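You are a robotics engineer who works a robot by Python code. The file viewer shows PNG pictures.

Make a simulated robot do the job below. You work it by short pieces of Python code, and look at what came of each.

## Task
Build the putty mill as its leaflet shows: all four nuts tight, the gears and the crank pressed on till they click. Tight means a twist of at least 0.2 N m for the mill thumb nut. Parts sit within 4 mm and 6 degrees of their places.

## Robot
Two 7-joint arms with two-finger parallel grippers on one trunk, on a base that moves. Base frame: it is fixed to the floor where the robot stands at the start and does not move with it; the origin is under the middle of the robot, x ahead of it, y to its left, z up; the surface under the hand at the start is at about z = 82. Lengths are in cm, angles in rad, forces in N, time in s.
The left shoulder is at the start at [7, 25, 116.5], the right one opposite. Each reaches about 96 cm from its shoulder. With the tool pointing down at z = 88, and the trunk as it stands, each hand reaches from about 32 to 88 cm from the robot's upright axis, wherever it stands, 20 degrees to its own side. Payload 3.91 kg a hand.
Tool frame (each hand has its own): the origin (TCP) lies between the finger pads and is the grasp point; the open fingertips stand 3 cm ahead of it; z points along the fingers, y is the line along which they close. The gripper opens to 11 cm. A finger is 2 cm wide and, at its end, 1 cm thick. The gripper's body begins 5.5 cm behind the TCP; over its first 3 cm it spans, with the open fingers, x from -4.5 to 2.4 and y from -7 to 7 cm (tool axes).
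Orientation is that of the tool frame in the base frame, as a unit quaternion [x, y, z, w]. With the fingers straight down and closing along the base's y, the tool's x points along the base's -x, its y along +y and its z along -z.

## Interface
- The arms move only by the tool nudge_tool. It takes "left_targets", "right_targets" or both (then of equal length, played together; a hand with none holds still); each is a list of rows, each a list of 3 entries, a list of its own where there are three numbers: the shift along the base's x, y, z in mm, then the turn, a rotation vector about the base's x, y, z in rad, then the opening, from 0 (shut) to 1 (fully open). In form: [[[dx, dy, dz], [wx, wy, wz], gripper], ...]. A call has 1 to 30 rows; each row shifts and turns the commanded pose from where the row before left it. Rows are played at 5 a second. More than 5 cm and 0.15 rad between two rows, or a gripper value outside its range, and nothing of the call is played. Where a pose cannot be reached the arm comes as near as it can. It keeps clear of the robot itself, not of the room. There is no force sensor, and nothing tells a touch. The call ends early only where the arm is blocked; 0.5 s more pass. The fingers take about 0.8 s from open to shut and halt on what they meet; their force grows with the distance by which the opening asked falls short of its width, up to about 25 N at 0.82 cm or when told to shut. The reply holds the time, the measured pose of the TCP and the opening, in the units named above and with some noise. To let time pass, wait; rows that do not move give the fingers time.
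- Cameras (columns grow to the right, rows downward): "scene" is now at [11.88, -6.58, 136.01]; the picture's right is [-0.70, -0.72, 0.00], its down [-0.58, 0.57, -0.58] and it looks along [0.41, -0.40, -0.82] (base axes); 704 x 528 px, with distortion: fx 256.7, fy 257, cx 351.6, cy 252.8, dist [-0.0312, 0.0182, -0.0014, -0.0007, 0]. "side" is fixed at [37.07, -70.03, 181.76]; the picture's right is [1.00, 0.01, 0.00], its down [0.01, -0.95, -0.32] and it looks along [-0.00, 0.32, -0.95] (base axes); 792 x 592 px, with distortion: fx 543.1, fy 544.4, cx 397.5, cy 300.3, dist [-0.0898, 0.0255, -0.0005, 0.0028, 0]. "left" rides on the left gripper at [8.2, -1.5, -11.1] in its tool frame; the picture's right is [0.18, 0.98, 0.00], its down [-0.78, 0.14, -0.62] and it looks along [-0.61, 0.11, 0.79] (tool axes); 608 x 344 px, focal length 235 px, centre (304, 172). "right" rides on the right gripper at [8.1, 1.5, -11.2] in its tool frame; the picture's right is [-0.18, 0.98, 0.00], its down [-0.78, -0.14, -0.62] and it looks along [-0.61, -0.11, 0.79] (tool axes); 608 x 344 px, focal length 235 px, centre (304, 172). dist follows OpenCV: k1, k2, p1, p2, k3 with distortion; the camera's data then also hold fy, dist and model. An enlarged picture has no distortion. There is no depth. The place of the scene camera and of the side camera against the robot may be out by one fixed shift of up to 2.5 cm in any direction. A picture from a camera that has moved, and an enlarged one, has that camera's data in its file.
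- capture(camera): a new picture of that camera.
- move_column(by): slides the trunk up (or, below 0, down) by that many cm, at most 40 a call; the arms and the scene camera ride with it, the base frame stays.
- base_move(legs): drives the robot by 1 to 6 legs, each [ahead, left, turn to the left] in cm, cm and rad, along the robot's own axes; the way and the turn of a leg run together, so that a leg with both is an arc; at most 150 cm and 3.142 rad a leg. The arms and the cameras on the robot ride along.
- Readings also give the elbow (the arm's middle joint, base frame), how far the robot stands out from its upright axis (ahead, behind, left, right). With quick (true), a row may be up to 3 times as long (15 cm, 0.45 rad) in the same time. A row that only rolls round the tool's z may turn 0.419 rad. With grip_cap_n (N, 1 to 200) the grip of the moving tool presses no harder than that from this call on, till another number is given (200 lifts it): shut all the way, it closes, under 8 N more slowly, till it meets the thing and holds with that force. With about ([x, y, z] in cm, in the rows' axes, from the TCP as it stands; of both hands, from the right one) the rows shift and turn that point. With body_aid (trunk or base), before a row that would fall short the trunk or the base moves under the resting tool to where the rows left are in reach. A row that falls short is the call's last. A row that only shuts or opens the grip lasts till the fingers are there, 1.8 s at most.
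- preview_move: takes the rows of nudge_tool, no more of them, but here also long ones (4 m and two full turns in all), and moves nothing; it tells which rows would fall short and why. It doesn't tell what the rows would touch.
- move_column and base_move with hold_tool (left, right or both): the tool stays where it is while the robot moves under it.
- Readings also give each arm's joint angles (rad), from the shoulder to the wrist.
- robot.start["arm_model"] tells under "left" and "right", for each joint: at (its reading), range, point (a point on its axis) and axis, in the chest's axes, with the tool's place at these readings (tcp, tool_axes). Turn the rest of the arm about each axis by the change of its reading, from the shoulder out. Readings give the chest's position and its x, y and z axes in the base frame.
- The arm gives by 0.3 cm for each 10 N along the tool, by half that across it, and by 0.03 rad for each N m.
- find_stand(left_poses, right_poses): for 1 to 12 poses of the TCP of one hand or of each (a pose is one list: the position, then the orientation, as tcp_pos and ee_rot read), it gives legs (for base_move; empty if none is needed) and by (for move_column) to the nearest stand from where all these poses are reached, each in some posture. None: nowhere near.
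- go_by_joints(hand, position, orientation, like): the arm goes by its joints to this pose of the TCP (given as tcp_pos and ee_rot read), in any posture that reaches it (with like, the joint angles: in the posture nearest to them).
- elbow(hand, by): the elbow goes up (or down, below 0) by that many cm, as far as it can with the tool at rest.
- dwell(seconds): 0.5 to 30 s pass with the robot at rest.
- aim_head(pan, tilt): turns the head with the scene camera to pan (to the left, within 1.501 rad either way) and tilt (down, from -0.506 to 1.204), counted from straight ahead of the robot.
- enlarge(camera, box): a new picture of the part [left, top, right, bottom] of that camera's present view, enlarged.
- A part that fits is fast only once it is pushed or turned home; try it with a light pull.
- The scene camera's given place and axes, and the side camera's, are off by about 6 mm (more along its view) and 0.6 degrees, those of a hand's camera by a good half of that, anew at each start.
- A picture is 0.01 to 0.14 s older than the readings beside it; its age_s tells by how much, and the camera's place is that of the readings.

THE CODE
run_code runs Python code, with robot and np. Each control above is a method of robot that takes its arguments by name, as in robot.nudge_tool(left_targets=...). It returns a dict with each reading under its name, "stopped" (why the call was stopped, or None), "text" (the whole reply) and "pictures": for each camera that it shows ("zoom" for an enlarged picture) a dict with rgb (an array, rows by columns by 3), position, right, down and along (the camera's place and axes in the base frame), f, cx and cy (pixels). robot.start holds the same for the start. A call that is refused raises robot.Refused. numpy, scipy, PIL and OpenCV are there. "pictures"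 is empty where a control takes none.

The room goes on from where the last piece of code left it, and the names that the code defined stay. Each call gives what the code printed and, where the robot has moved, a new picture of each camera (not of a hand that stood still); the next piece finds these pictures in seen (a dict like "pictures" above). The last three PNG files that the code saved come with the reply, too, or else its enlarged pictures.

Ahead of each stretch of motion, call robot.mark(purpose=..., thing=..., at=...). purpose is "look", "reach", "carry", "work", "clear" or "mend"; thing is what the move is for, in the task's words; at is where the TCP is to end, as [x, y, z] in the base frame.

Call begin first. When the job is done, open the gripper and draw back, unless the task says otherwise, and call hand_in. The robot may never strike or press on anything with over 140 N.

Request:
begin()

```text
The code runs in /workdir/runs/start0.
t: 0.0
left_tcp_pos: [57.24, -4.33, 108.79]
left_ee_rot: [0.0, 1.0, 0.001, -0.001]
left_gripper_width: 11.02
left_joint angles: [1.688, 0.192, -1.426, 1.508, -1.468, 1.744, -1.81]
left_elbow: [46.21, 30.72, 121.49]
right_tcp_pos: [39.25, -57.19, 111.25]
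right_ee_rot: [0.0, 1.0, 0.0, -0.001]
right_gripper_width: 11.01
right_joint angles: [0.361, 2.073, -0.379, 1.93, 2.021, -1.433, 0.143]
right_elbow: [2.1, -60.29, 134.51]
trunk travel left (down, up): [-60.0, 34.0]
robot x, y, heading: [0.01, 0.34, 0.001]
stands out: [62.0, 29.0, 37.4, 68.1]
chest position: [0.38, -0.33, 116.46]
chest axes: [[1.0, 0.0, -0.0031], [0.0, 1.0, 0.0019], [0.0031, -0.0019, 1.0]]
head pan, tilt: [-0.773, 0.953]
at 0 s; pictures: scene, right, left, side
```

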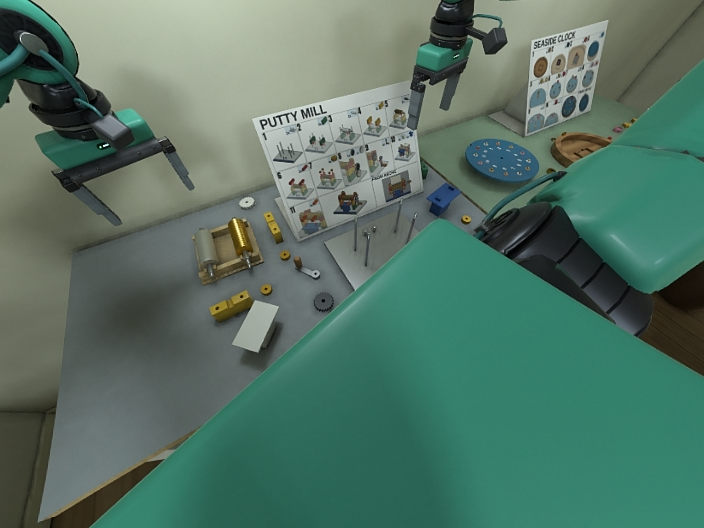

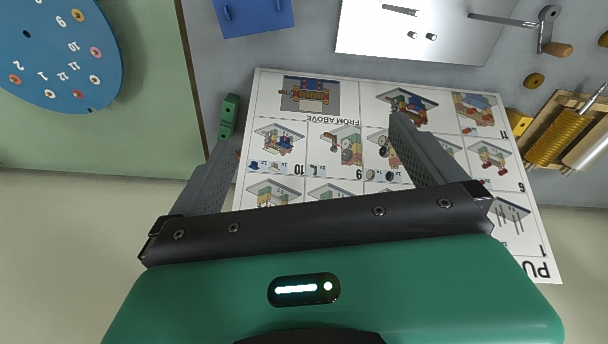

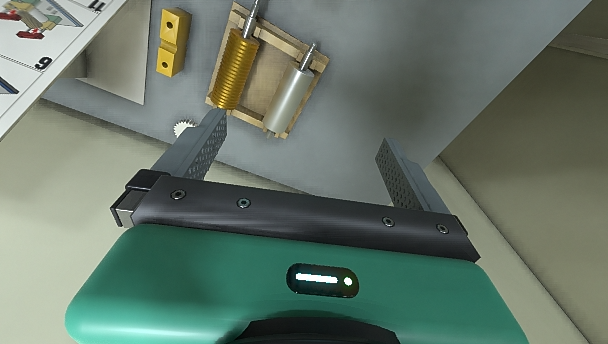

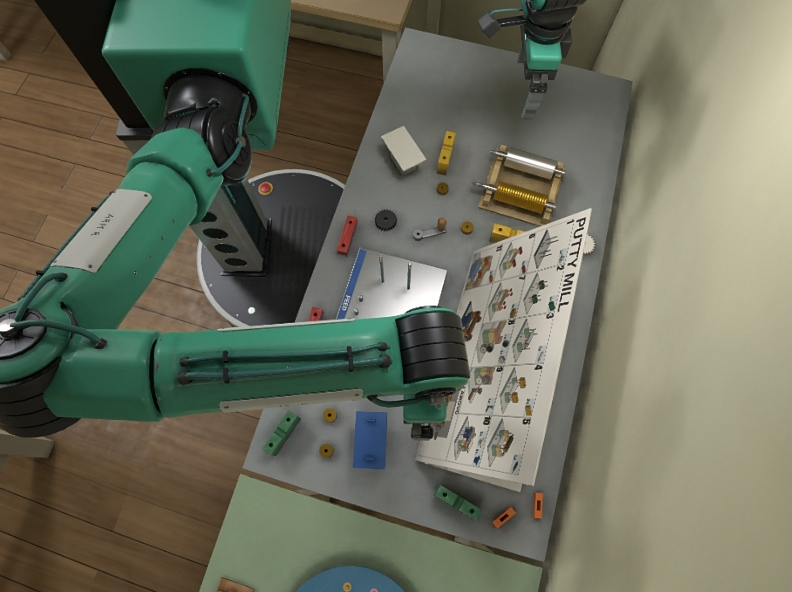

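```python
import numpy as np, cv2
from PIL import Image
print(robot.start.keys())
print(robot.start['arm_model'])
print(robot.start['text'])
def save(p,name):
    Image.fromarray(np.asarray(p['rgb']).astype(np.uint8)).save(name)
r=robot.enlarge(camera='scene',box=[245,75,435,245])
print(r['text']); p=r['pictures']['zoom']; print({k:v for k,v in p.items() if k!='rgb'}, p['rgb'].shape)
save(p,'a.png')
r=robot.enlarge(camera='side',box=[410,200,600,500])
p=r['pictures']['zoom']; save(p,'b.png'); print(p['rgb'].shape)
```

```text
dict_keys(['stopped', 'text', 't', 'left_tcp_pos', 'left_ee_rot', 'left_gripper_width', 'left_joint angles', 'left_elbow', 'right_tcp_pos', 'right_ee_rot', 'right_gripper_width', 'right_joint angles', 'right_elbow', 'trunk travel left (down, up)', 'robot x, y, heading', 'stands out', 'chest position', 'chest axes', 'head pan, tilt', 'pictures', 'arm_model'])
{'left': {'at': [1.68773, 0.19268, -1.42541, 1.50762, -1.46712, 1.74323, -1.80921], 'range': [[-1.15192, 2.96706], [-0.40143, 2.56563], [-2.56563, 2.56563], [0.03491, 2.51327], [-2.86234, 2.86234], [-2.00713, 2.00713], [-3.00197, 3.00197]], 'point': [[6.64, 17.66, 0.02], [6.64, 25.22, 0.01], [18.33, 27.53, 1.41], [45.95, 30.95, 5.03], [50.62, 20.13, 7.32], [56.46, -3.94, 11.73], [56.49, -3.96, 6.23]], 'axis': [[0.0, -1.0, 0.0019], [-0.1198, 0.0019, 0.9928], [-0.9744, -0.1918, -0.1172], [0.146, -0.1441, -0.9787], [-0.232, 0.9568, -0.1754], [0.9716, 0.2364, 0.0044], [-0.0052, 0.0027, 1.0]], 'slides': [False, False, False, False, False, False, False], 'tcp': [56.56, -3.99, -7.27], 'tool_axes': [[-1.0, -0.0003, -0.0052], [-0.0003, 1.0, -0.0027], [0.0052, -0.0027, -1.0]]}, 'right': {'at': [0.36076, 2.07415, -0.37839, 1.92964, 2.02092, -1.43326, 0.14242], 'range': [[-1.15192, 2.96706], [-0.40143, 2.56563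], [-2.56563, 2.56563], [0.03491, 2.51327], [-2.86234, 2.86234], [-2.00713, 2.00713], [-3.00197, 3.00197]], 'point': [[6.64, -17.22, 0.09], [6.64, -24.78, 0.1], [4.58, -35.28, 5.53], [1.73, -60.13, 18.26], [13.72, -60.23, 17.56], [38.41, -56.7, 14.24], [38.44, -56.71, 8.74]], 'axis': [[0.0, -1.0, 0.0019], [-0.9345, -0.0007, -0.3559], [-0.1717, -0.8751, 0.4525], [0.0555, 0.45, 0.8913], [0.9812, 0.1405, -0.1321], [0.1421, -0.9898, 0.0028], [0.0053, -0.002, -1.0]], 'slides': [False, False, False, False, False, False, False], 'tcp': [38.51, -56.74, -4.76], 'tool_axes': [[-1.0, -0.0002, -0.0053], [-0.0002, 1.0, -0.002], [0.0053, -0.002, -1.0]]}}
t: 0.0
left_tcp_pos: [57.24, -4.33, 108.79]
left_ee_rot: [0.0, 1.0, 0.001, -0.001]
left_gripper_width: 11.02
left_joint angles: [1.688, 0.192, -1.426, 1.508, -1.468, 1.744, -1.81]
left_elbow: [46.21, 30.72, 121.49]
right_tcp_pos: [39.25, -57.19, 111.25]
right_ee_rot: [0.0, 1.0, 0.0, -0.001]
right_gripper_width: 11.01
right_joint angles: [0.361, 2.073, -0.379, 1.93, 2.021, -1.433, 0.143]
right_elbow: [2.1, -60.29, 134.51]
trunk travel left (down, up): [-60.0, 34.0]
robot x, y, heading: [0.01, 0.34, 0.001]
stands out: [62.0, 29.0, 37.4, 68.1]
chest position: [0.38, -0.33, 116.46]
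chest axes: [[1.0, 0.0, -0.0031], [0.0, 1.0, 0.0019], [0.0031, -0.0019, 1.0]]
head pan, tilt: [-0.773, 0.953]
3.06 times; it has an f, cx and cy of its own
{'position': array([ 11.88,  -6.58, 136.01]), 'right': array([-0.699 , -0.7151,  0.0008]), 'down': array([-0.5848,  0.571 , -0.5762]), 'along': array([ 0.4116, -0.4032, -0.8173]), 'f': 785.1, 'cx': 387.3, 'cy': 548.4, 'age_s': 0.015} (525, 704, 3)
(588, 792, 3)
at 0 s; pictures: a.png, b.png
```

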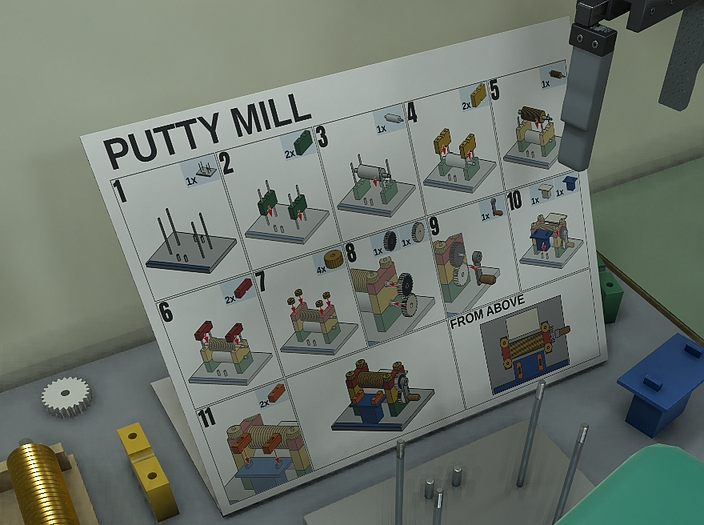

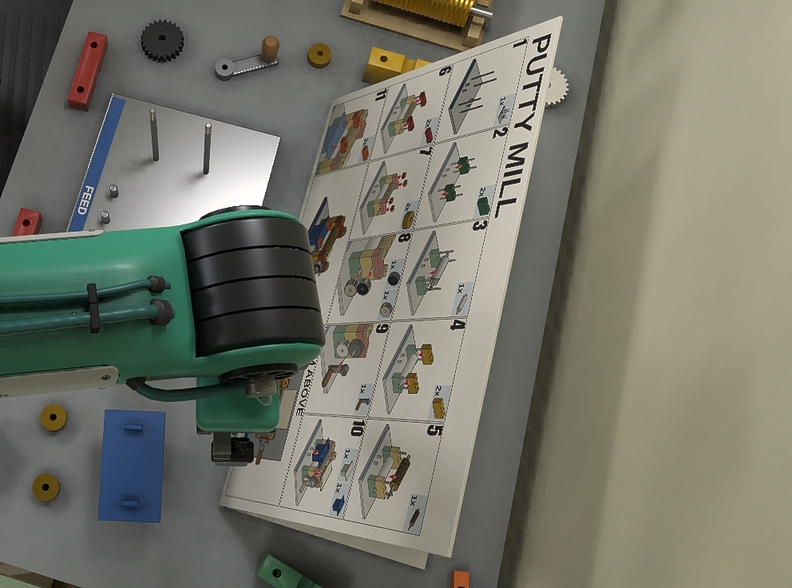

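```python
def Z(cam,box,name=None,up=1):
    r=robot.enlarge(camera=cam,box=box); p=r['pictures']['zoom']
    if name:
        im=Image.fromarray(np.asarray(p['rgb']).astype(np.uint8))
        if up!=1: im=im.resize((int(im.width*up),int(im.height*up)),Image.LANCZOS)
        im.save(name)
    return p
a=Z('scene',[262,110,362,185],'a.png',1.8)
b=Z('scene',[330,95,430,170],'b.png',1.8)
c=Z('scene',[275,160,375,240],'c.png',1.8)
```

```text
at 0 s; pictures: a.png, b.png, c.png
```

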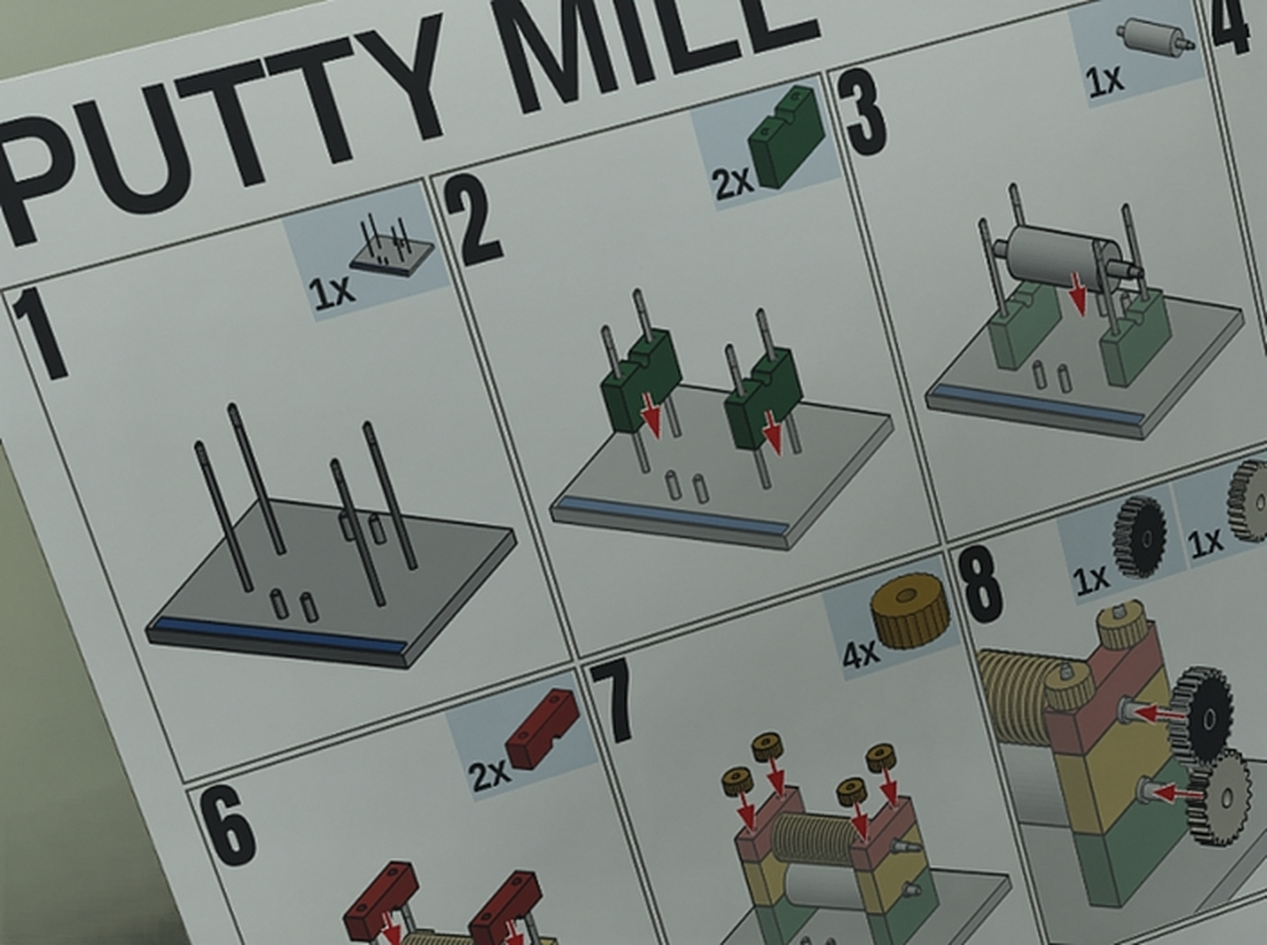

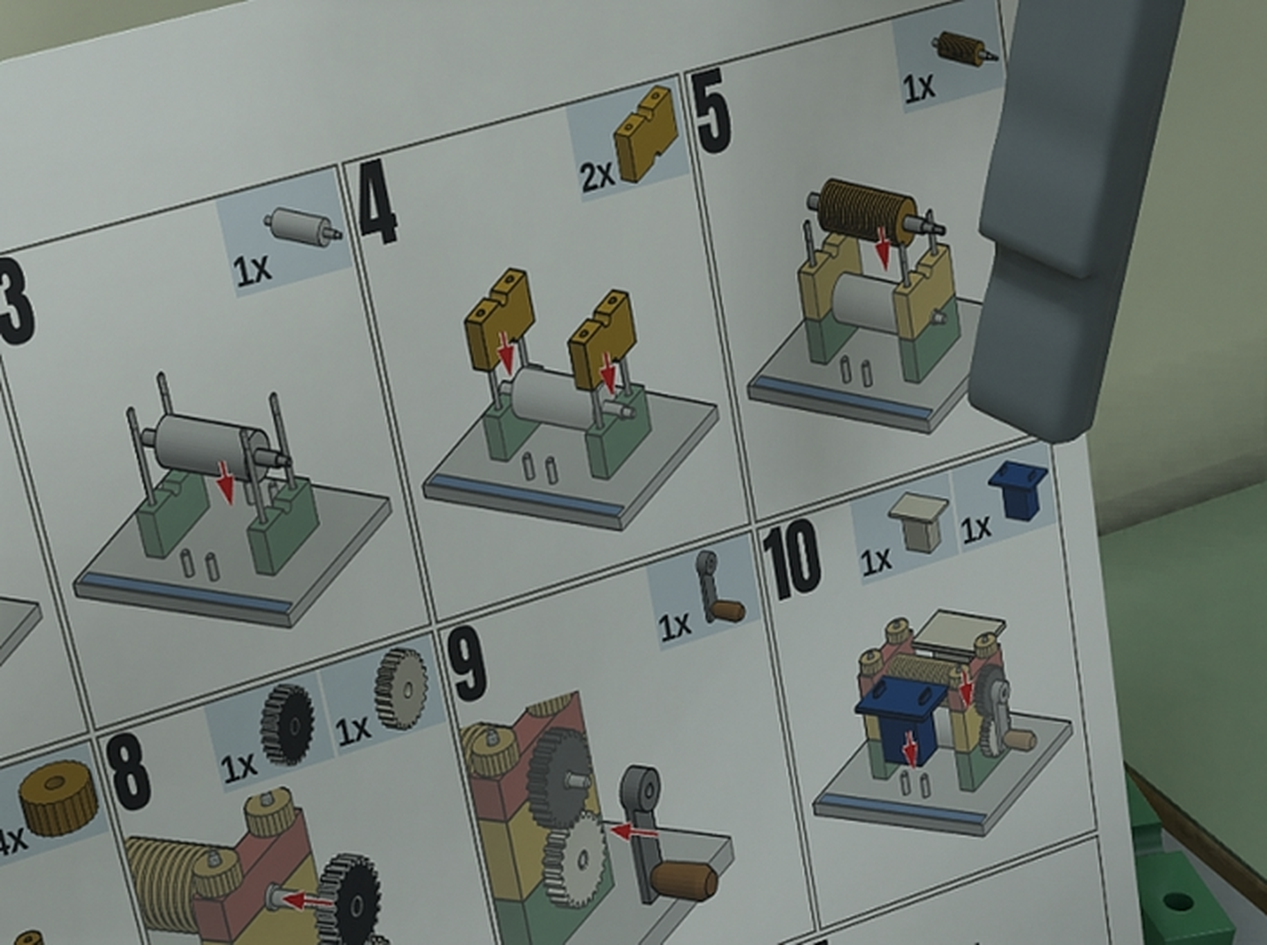

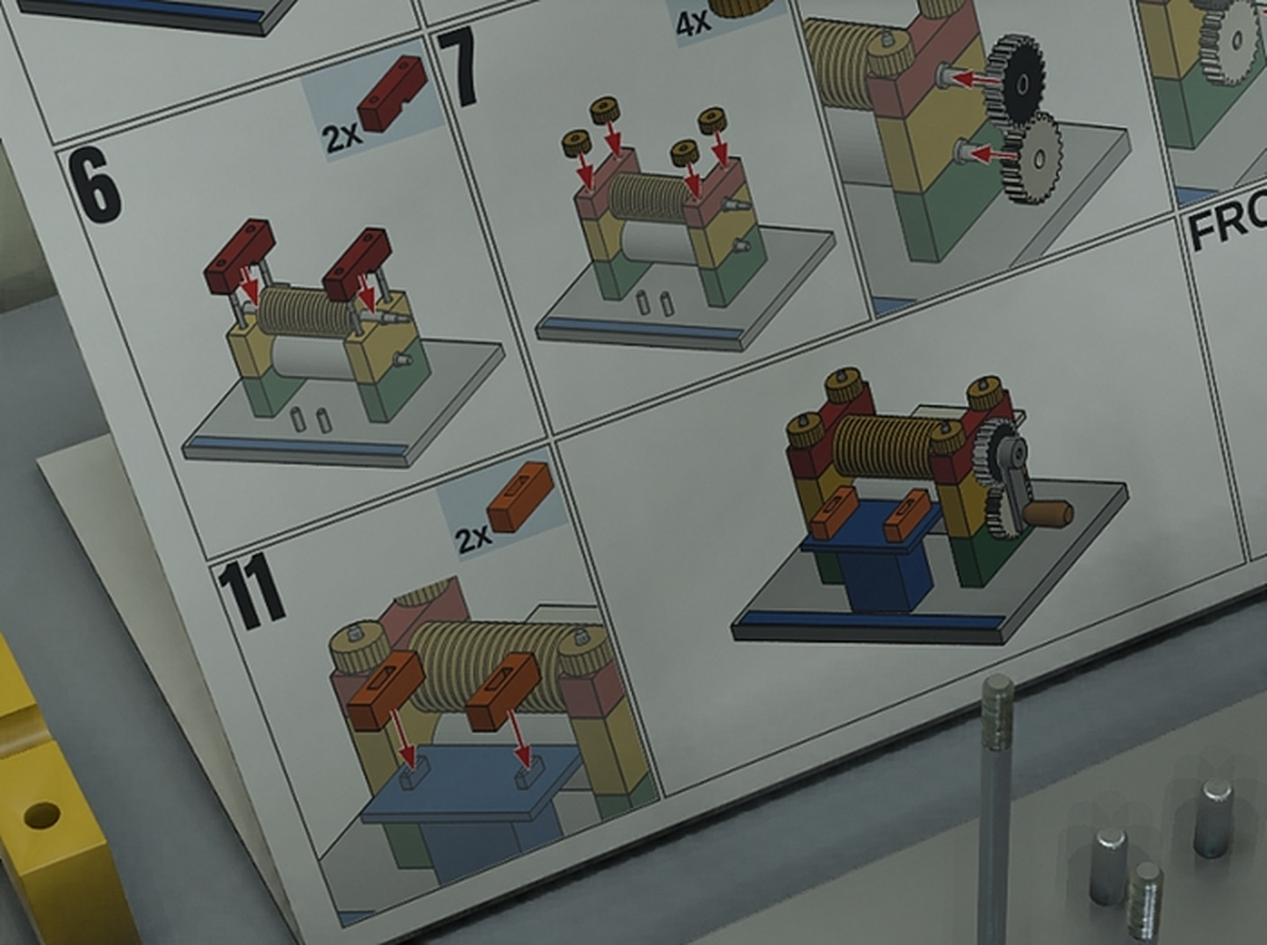

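```python
a=Z('scene',[368,160,428,210],'a.png',1.8)
b=Z('side',[360,110,590,280],'b.png',1.6)
c=Z('side',[240,390,560,560],'c.png',1.6)
```

```text
at 0 s; pictures: a.png, b.png, c.png
```

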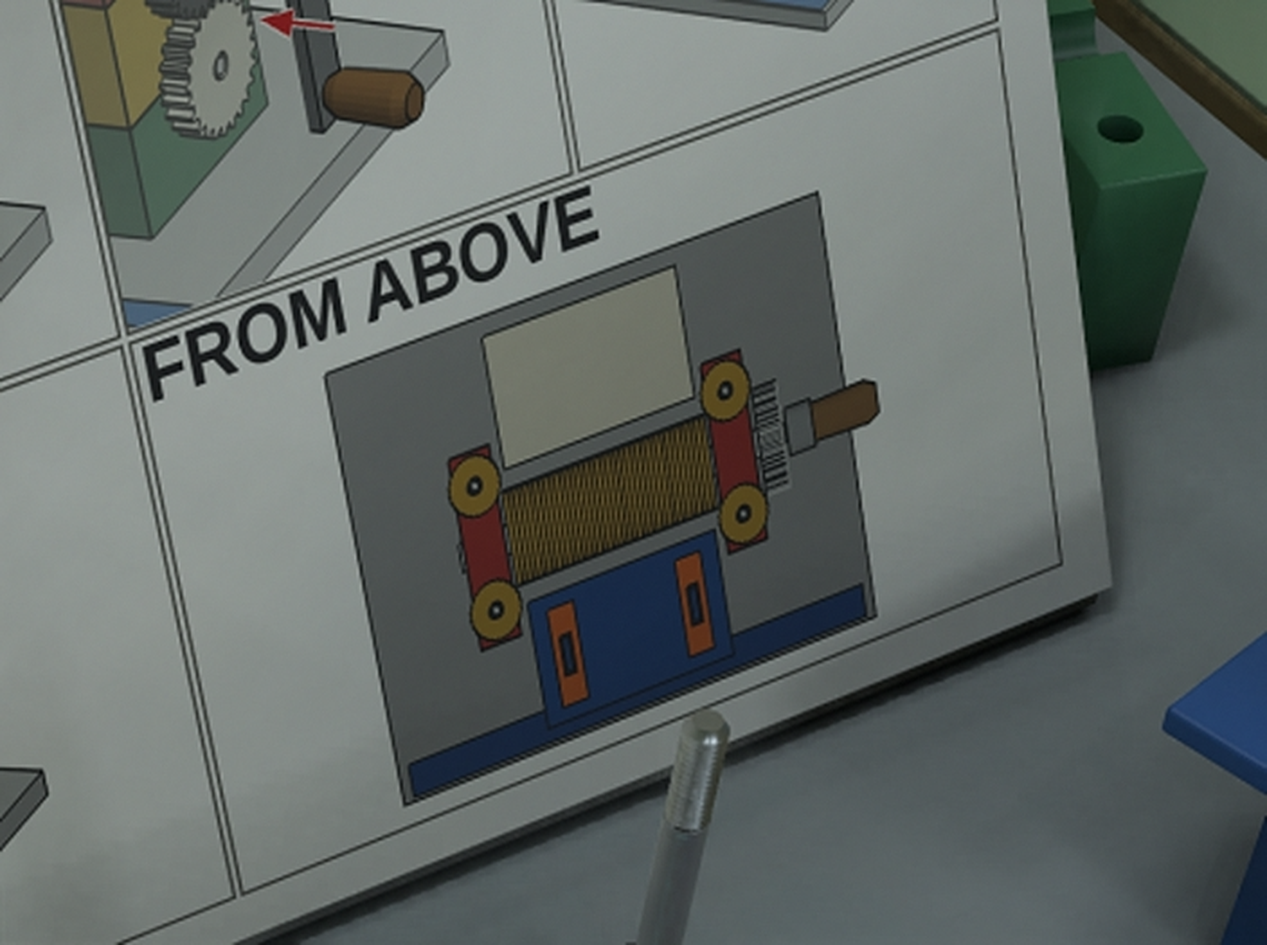

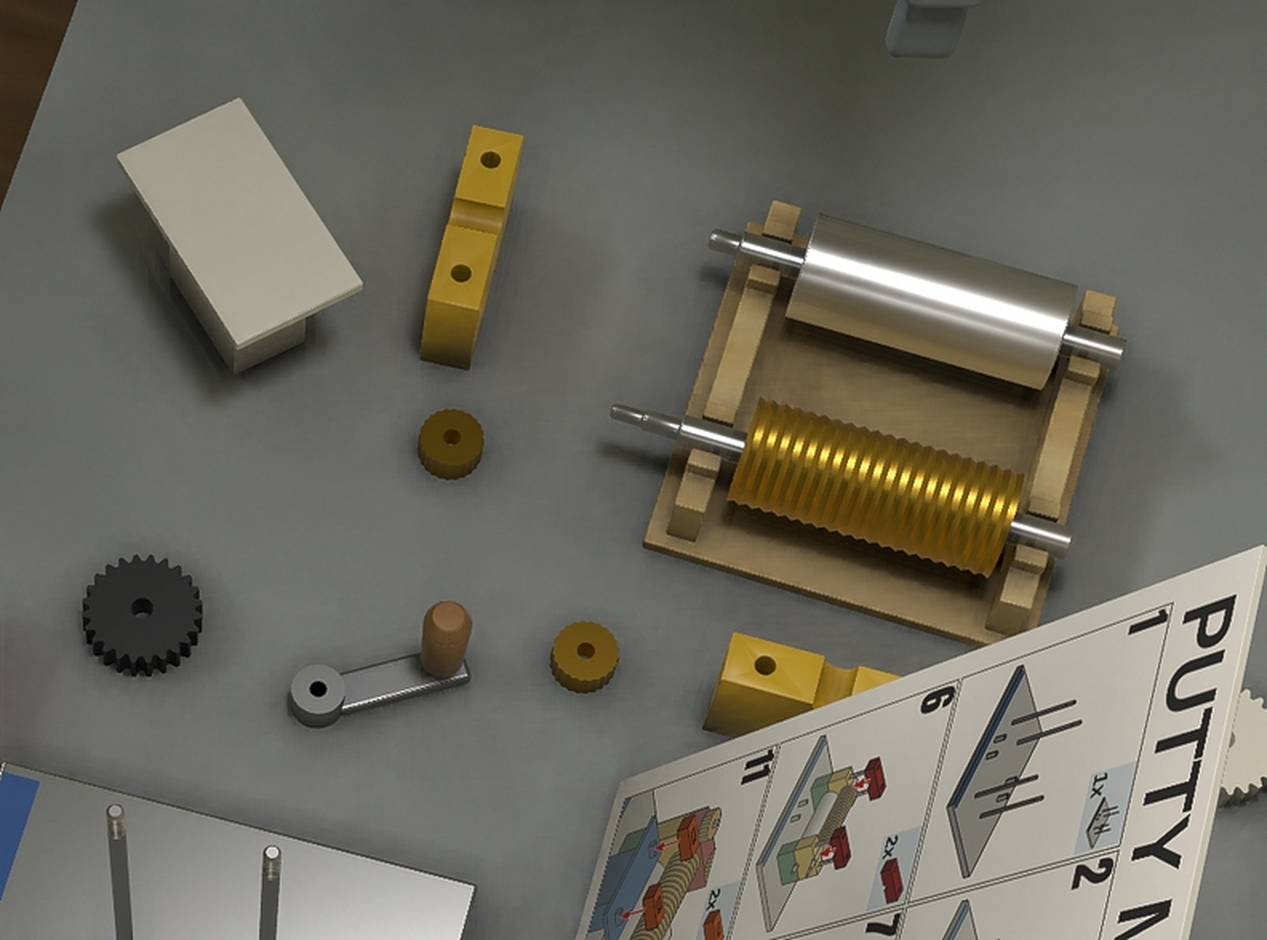

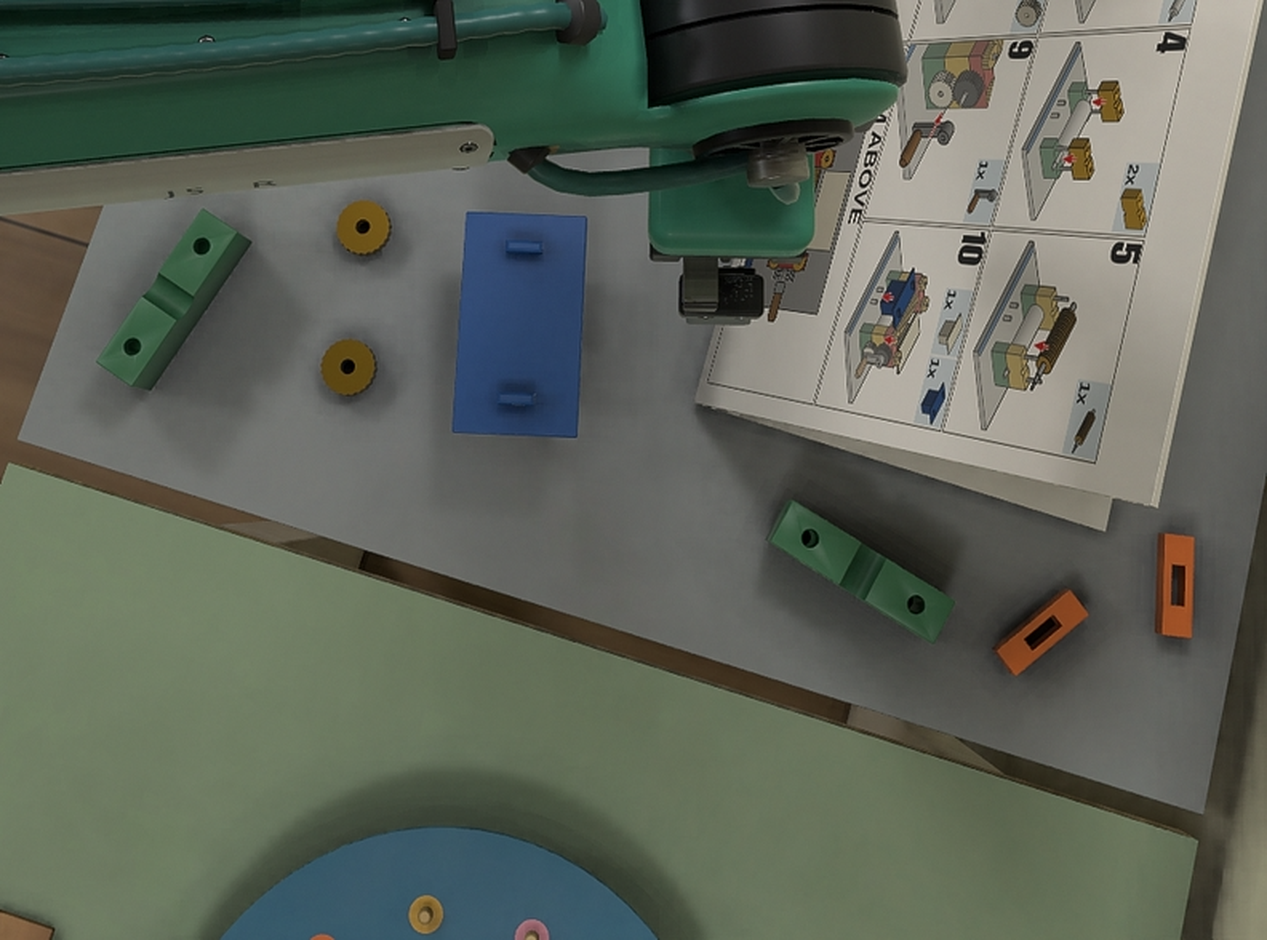

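```python
a=Z('right',[320,0,608,170],'a.png',2)
b=Z('left',[140,0,350,150],'b.png',2)
c=Z('side',[290,200,470,335],'c.png',1.6)
for k,p in robot.start['pictures'].items(): print(k,{kk:v for kk,v in p.items() if kk!='rgb'},p['rgb'].shape)
```

```text
scene {'position': array([ 11.88,  -6.58, 136.01]), 'right': array([-0.699 , -0.7151,  0.0008]), 'down': array([-0.5848,  0.571 , -0.5762]), 'along': array([ 0.4116, -0.4032, -0.8173]), 'f': 256.7, 'cx': 351.6, 'cy': 252.8, 'fy': 257.0, 'dist': array([-0.0312,  0.0182, -0.0014, -0.0007,  0.    ]), 'model': 'radial', 'age_s': 0.015} (528, 704, 3)
right {'position': array([ 31.1 , -55.76, 122.42]), 'right': array([0.1777, 0.984 , 0.0021]), 'down': array([ 0.7768, -0.1416,  0.6137]), 'along': array([ 0.6042, -0.1074, -0.7896]), 'f': 234.7, 'cx': 304.0, 'cy': 172.0, 'age_s': 0.019} (344, 608, 3)
left {'position': array([ 49.02,  -5.91, 119.91]), 'right': array([-0.1792,  0.9838,  0.0023]), 'down': array([0.7767, 0.14  , 0.6141]), 'along': array([ 0.6038,  0.1119, -0.7892]), 'f': 234.7, 'cx': 304.0, 'cy': 172.0, 'age_s': 0.044} (344, 608, 3)
side {'position': array([ 37.07, -70.03, 181.76]), 'right': array([0.9999, 0.0134, 0.    ]), 'down': array([ 0.0127, -0.9474, -0.3197]), 'along': array([-0.0043,  0.3197, -0.9475]), 'f': 543.1, 'cx': 397.5, 'cy': 300.3, 'fy': 544.4, 'dist': array([-0.0898,  0.0255, -0.0005,  0.0028,  0.    ]), 'model': 'radial', 'age_s': 0.025} (592, 792, 3)
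at 0 s; pictures: a.png, b.png, c.png
```

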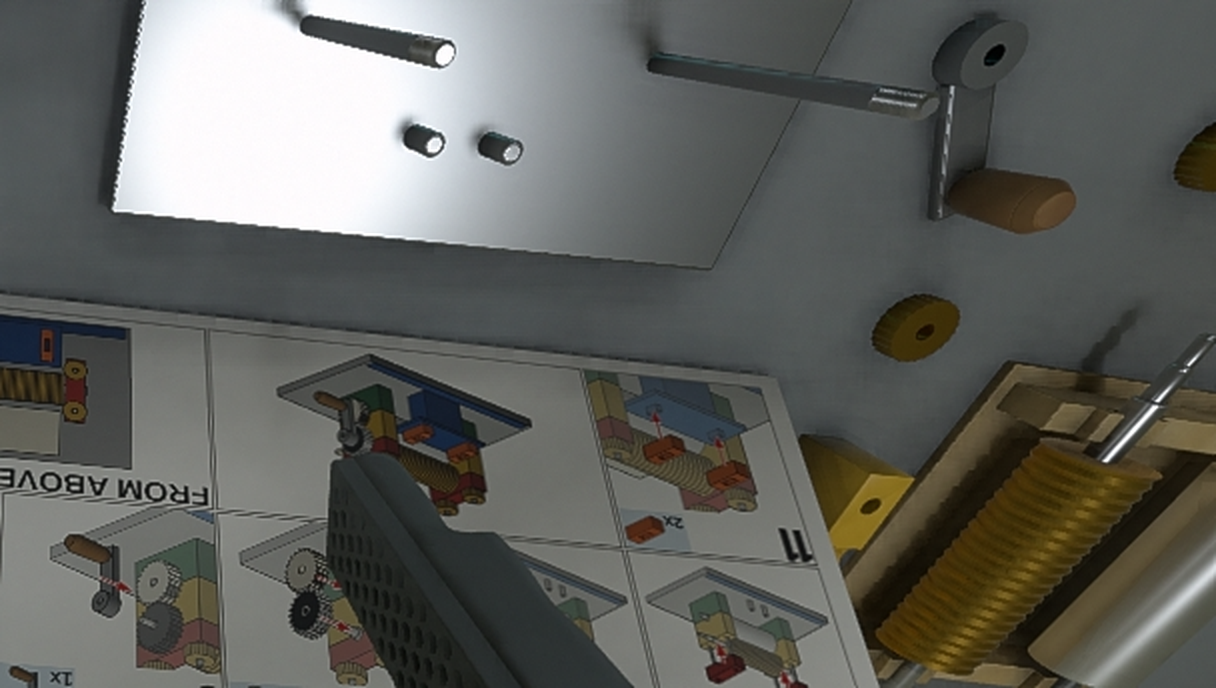

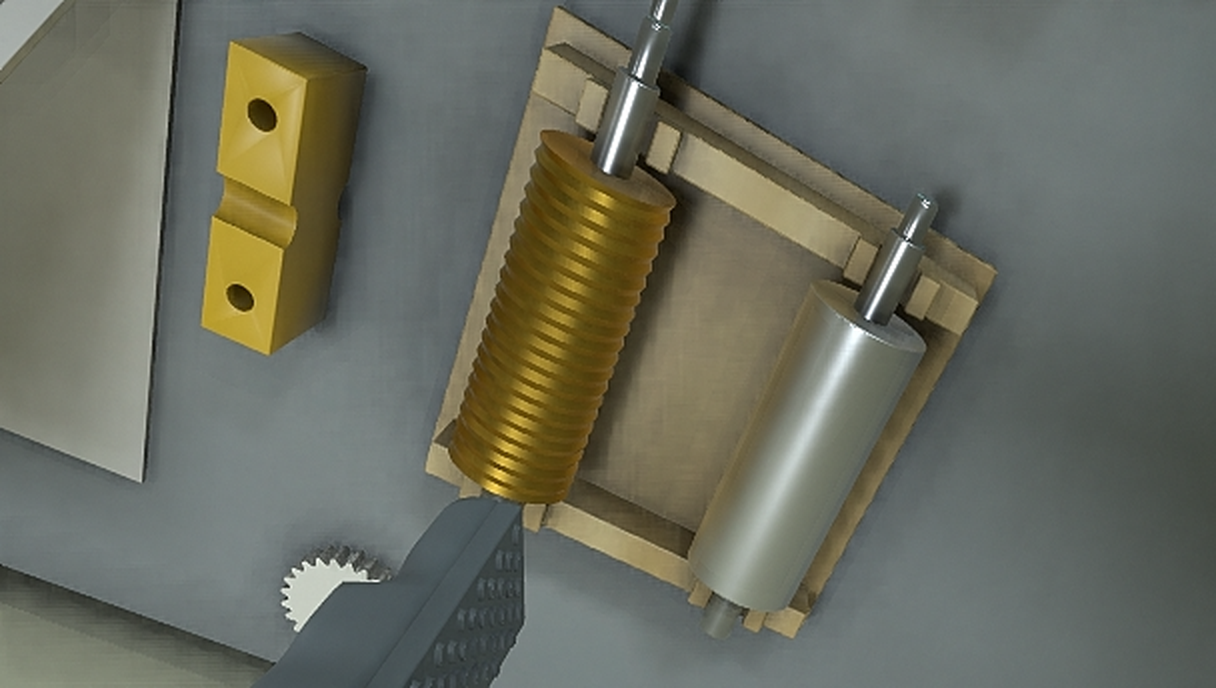

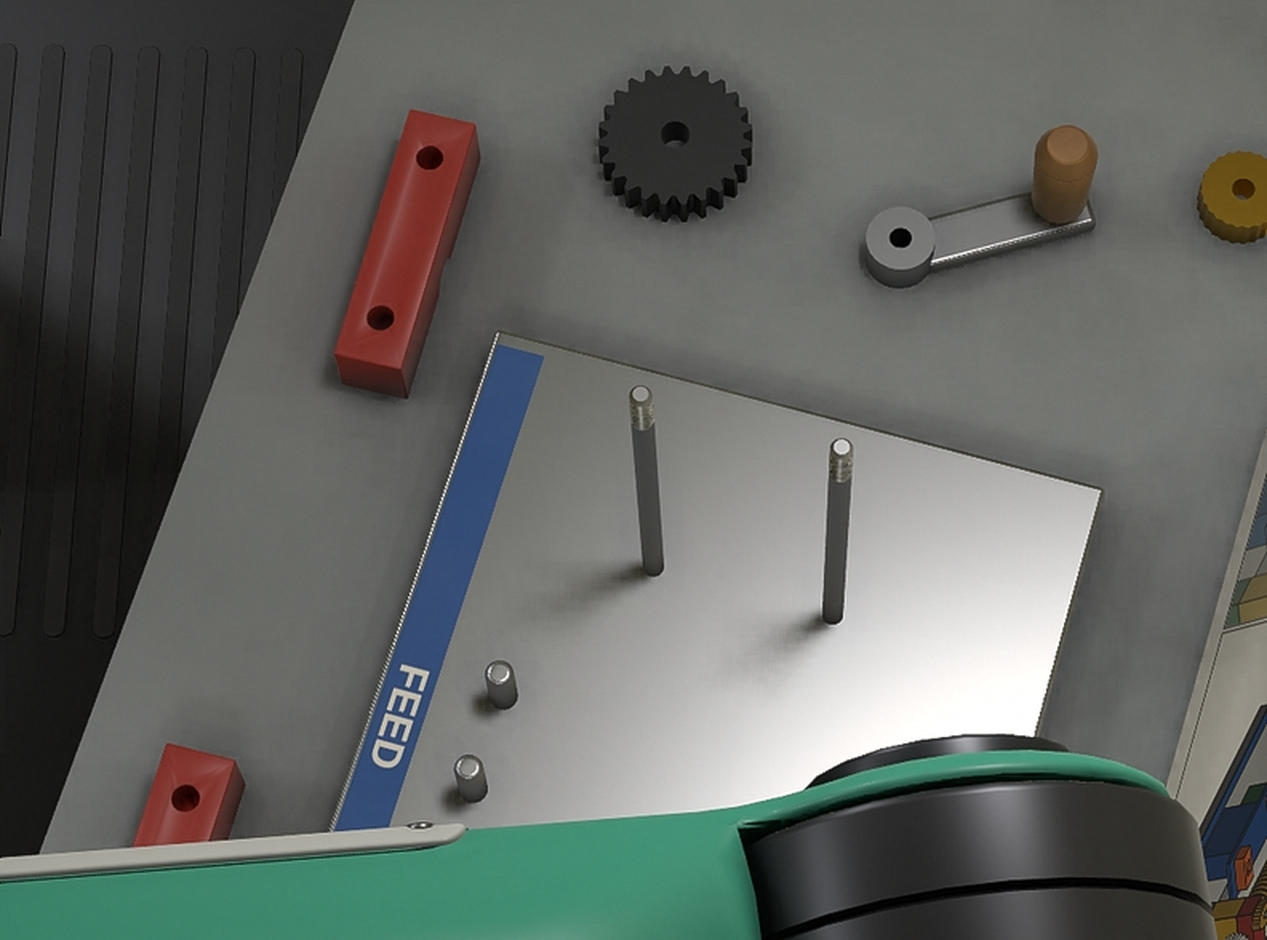

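```python
from scipy.spatial.transform import Rotation as Rot
np.set_printoptions(precision=3,suppress=True,linewidth=160)
r=robot.capture(camera='right'); print(r.keys()); print(r['text'])
r=robot.enlarge(camera='right',box=[0,0,100,60]); print(r.keys())
for i in range(4):
    r=robot.capture(camera='right'); p=r['pictures']['right']; print(p['position'],p['along'],p['right'])
try:
    r=robot.preview_move(right_targets=[[[0,0,0],[0,0,0],1]]); print(r)
except Exception as e: print(e)
print([m for m in dir(robot) if not m.startswith('_')])
```

```text
dict_keys(['stopped', 'text', 'taken', 'pictures'])
taken
dict_keys(['stopped', 'text', '5.73 times; it has an f, cx and cy of its own', 'pictures'])
[ 31.1  -55.76 122.42] [ 0.604 -0.107 -0.79 ] [0.178 0.984 0.002]
[ 31.1  -55.76 122.42] [ 0.604 -0.107 -0.79 ] [0.178 0.984 0.002]
[ 31.1  -55.76 122.42] [ 0.604 -0.107 -0.79 ] [0.178 0.984 0.002]
[ 31.1  -55.76 122.42] [ 0.604 -0.107 -0.79 ] [0.178 0.984 0.002]
{'stopped': None, 'text': 'every row is in reach', 'every row is in reach': '', 'pictures': {}}
['Refused', 'start']
at 0 s; pictures: scene, side, 014_zoom.png
```

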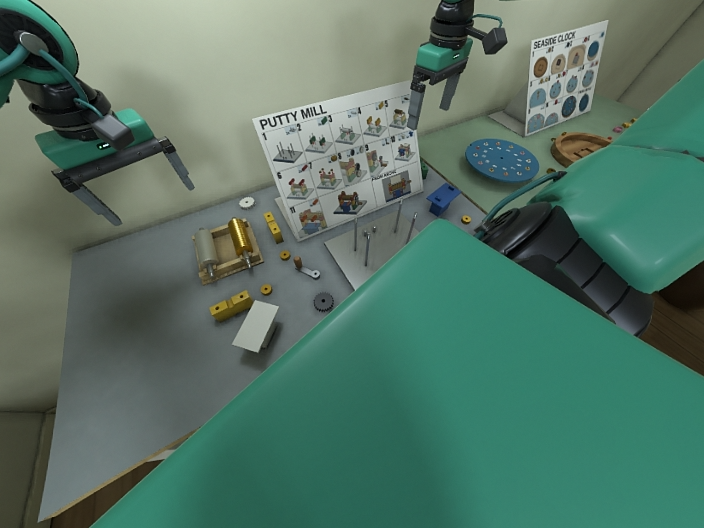

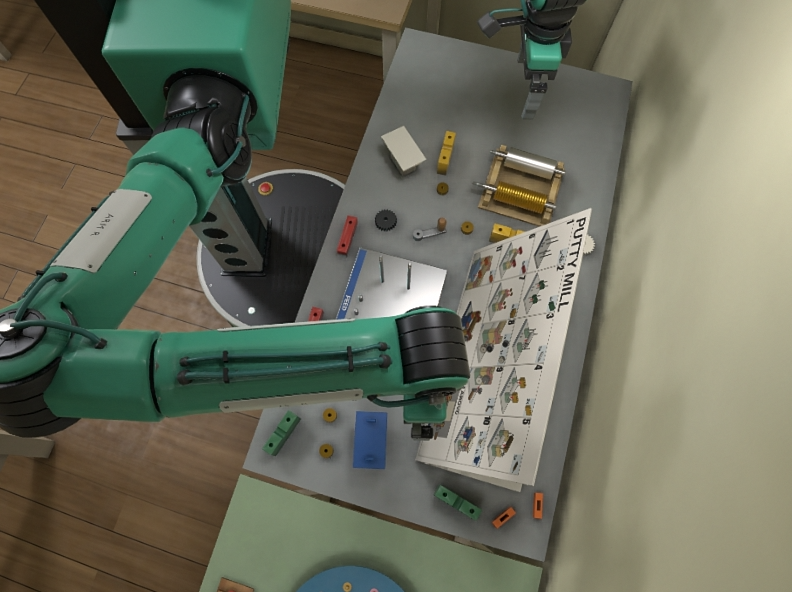

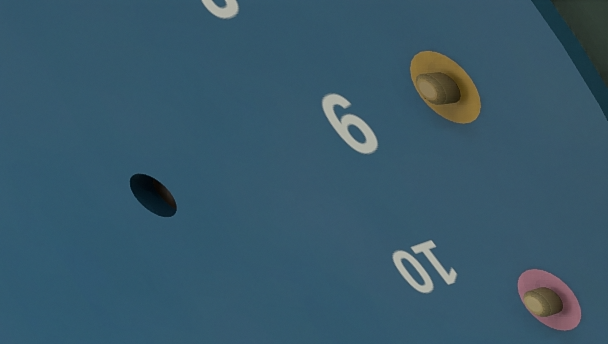

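```python
import time, pickle
SZ={'scene':(704,528),'side':(792,592),'left':(608,344),'right':(608,344)}
STATE={k:v for k,v in robot.start.items() if k not in('pictures','arm_model')}
VIEWS={}
def mosaic(cam,box=None,zoom=4,name=None):
    W,H=SZ[cam]
    if box is None: box=[0,0,W,H]
    tw,th=W/zoom,H/zoom
    nx=max(1,int(np.ceil((box[2]-box[0])/(tw*0.94)))); ny=max(1,int(np.ceil((box[3]-box[1])/(th*0.94))))
    xs=np.linspace(box[0],box[2]-tw,nx) if nx>1 else [np.clip((box[0]+box[2]-tw)/2,0,W-tw)]
    ys=np.linspace(box[1],box[3]-th,ny) if ny>1 else [np.clip((box[1]+box[3]-th)/2,0,H-th)]
    T=[]
    for y in ys:
        for x in xs:
            T.append(robot.enlarge(camera=cam,box=[int(round(x)),int(round(y)),min(W,int(round(x+tw))),min(H,int(round(y+th)))])['pictures']['zoom'])
    f=np.median([t['f'] for t in T])
    x0=min(-t['cx']/t['f'] for t in T); x1=max((t['rgb'].shape[1]-t['cx'])/t['f'] for t in T)
    y0=min(-t['cy']/t['f'] for t in T); y1=max((t['rgb'].shape[0]-t['cy'])/t['f'] for t in T)
    w,h=int((x1-x0)*f),int((y1-y0)*f); cx,cy=-x0*f,-y0*f
    acc=np.zeros((h,w,3),np.float32); wt=np.zeros((h,w),np.float32)
    for t in T:
        s=f/t['f']; M=np.array([[s,0,cx-s*t['cx']],[0,s,cy-s*t['cy']]])
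        hh,ww=t['rgb'].shape[:2]
        m=np.minimum.outer(np.minimum(np.arange(hh),np.arange(hh)[::-1]),np.minimum(np.arange(ww),np.arange(ww)[::-1])).astype(np.float32).clip(0,15)+1e-3
        mm=cv2.warpAffine(m,M,(w,h)); acc+=cv2.warpAffine(t['rgb'].astype(np.float32),M,(w,h),flags=cv2.INTER_CUBIC,borderMode=cv2.BORDER_REPLICATE)*mm[...,None]; wt+=mm
    V={k:np.array(T[0][k]) for k in('position','right','down','along')}
    V.update(rgb=(acc/np.maximum(wt,1e-6)[...,None]).clip(0,255).astype(np.uint8),f=f,cx=cx,cy=cy,cam=cam,state=dict(STATE))
    if name: VIEWS[name]=V
    return V
t0=time.time()
V=mosaic('right',[150,0,608,200],5,'r0'); print(time.time()-t0,V['rgb'].shape,V['f'])
V=mosaic('left',[0,0,400,200],5,'l0'); print(time.time()-t0,V['rgb'].shape)
V=mosaic('side',[230,100,640,570],5,'s0'); print(time.time()-t0,V['rgb'].shape)
V=mosaic('scene',[180,130,490,370],6,'h0'); print(time.time()-t0,V['rgb'].shape)
save(VIEWS['h0'],'a.png')
```

```text
20.501004219055176 (996, 2282, 3) 1169.8
32.30590629577637 (996, 1993, 3)
59.55500817298889 (2362, 2095, 3)
72.66332459449768 (1432, 1861, 3)
at 0 s; pictures: a.png
```

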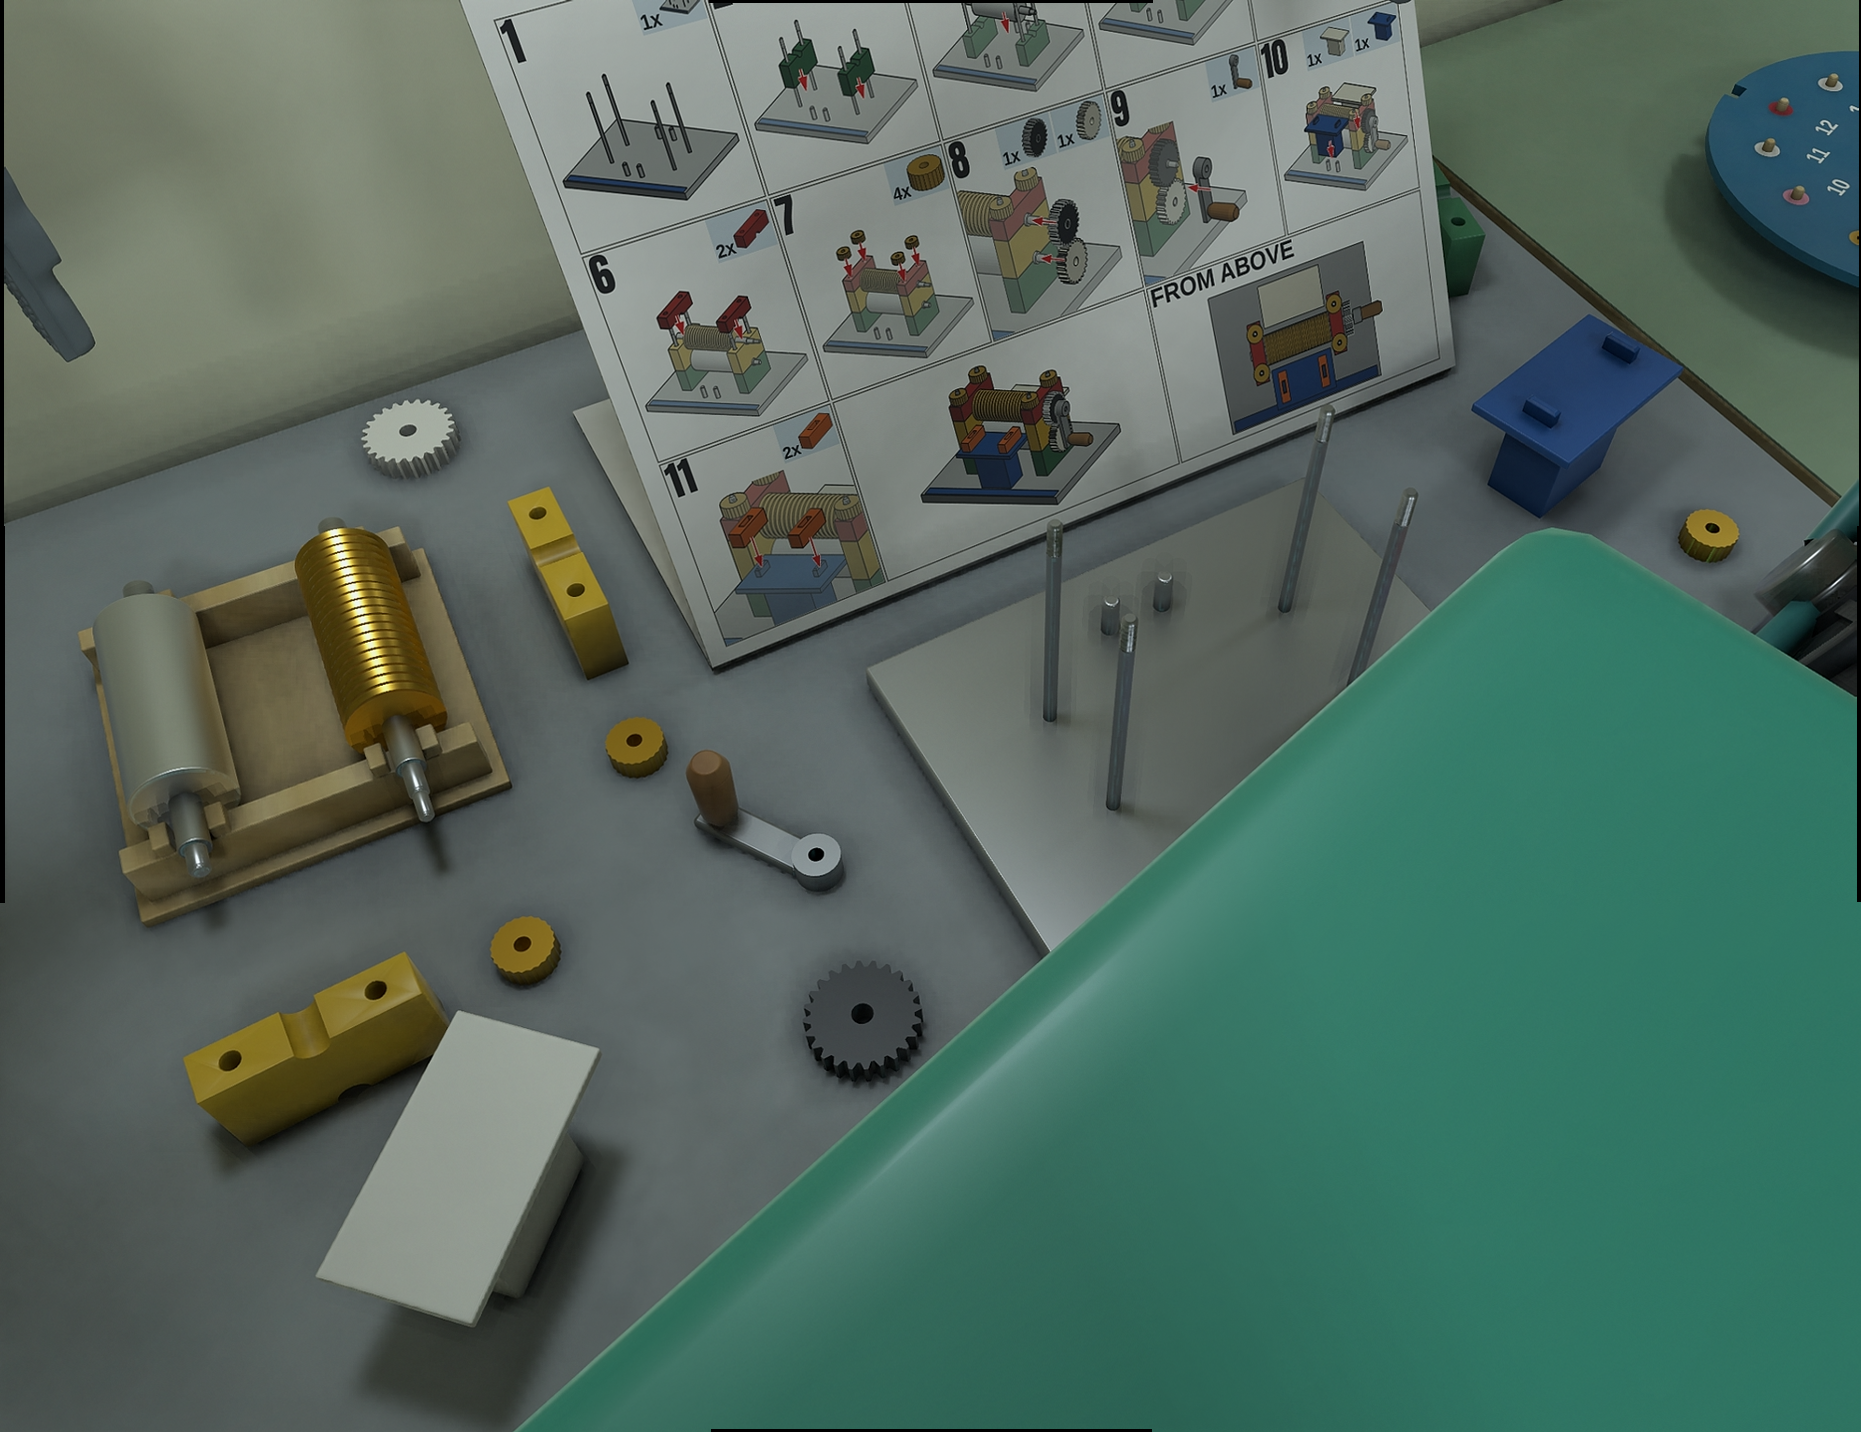

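```python
def crop(vn,box,name,s=1):
    V=VIEWS[vn] if isinstance(vn,str) else vn
    im=Image.fromarray(V['rgb']).crop(box)
    if s!=1: im=im.resize((int(im.width*s),int(im.height*s)),Image.BICUBIC)
    im.save(name)
crop('s0',(0,0,2000,1300),'a.png')
crop('r0',(282,0,2282,996),'b.png')
crop('l0',(0,0,1993,996),'c.png')
```

```text
at 0 s; pictures: a.png, b.png, c.png
```

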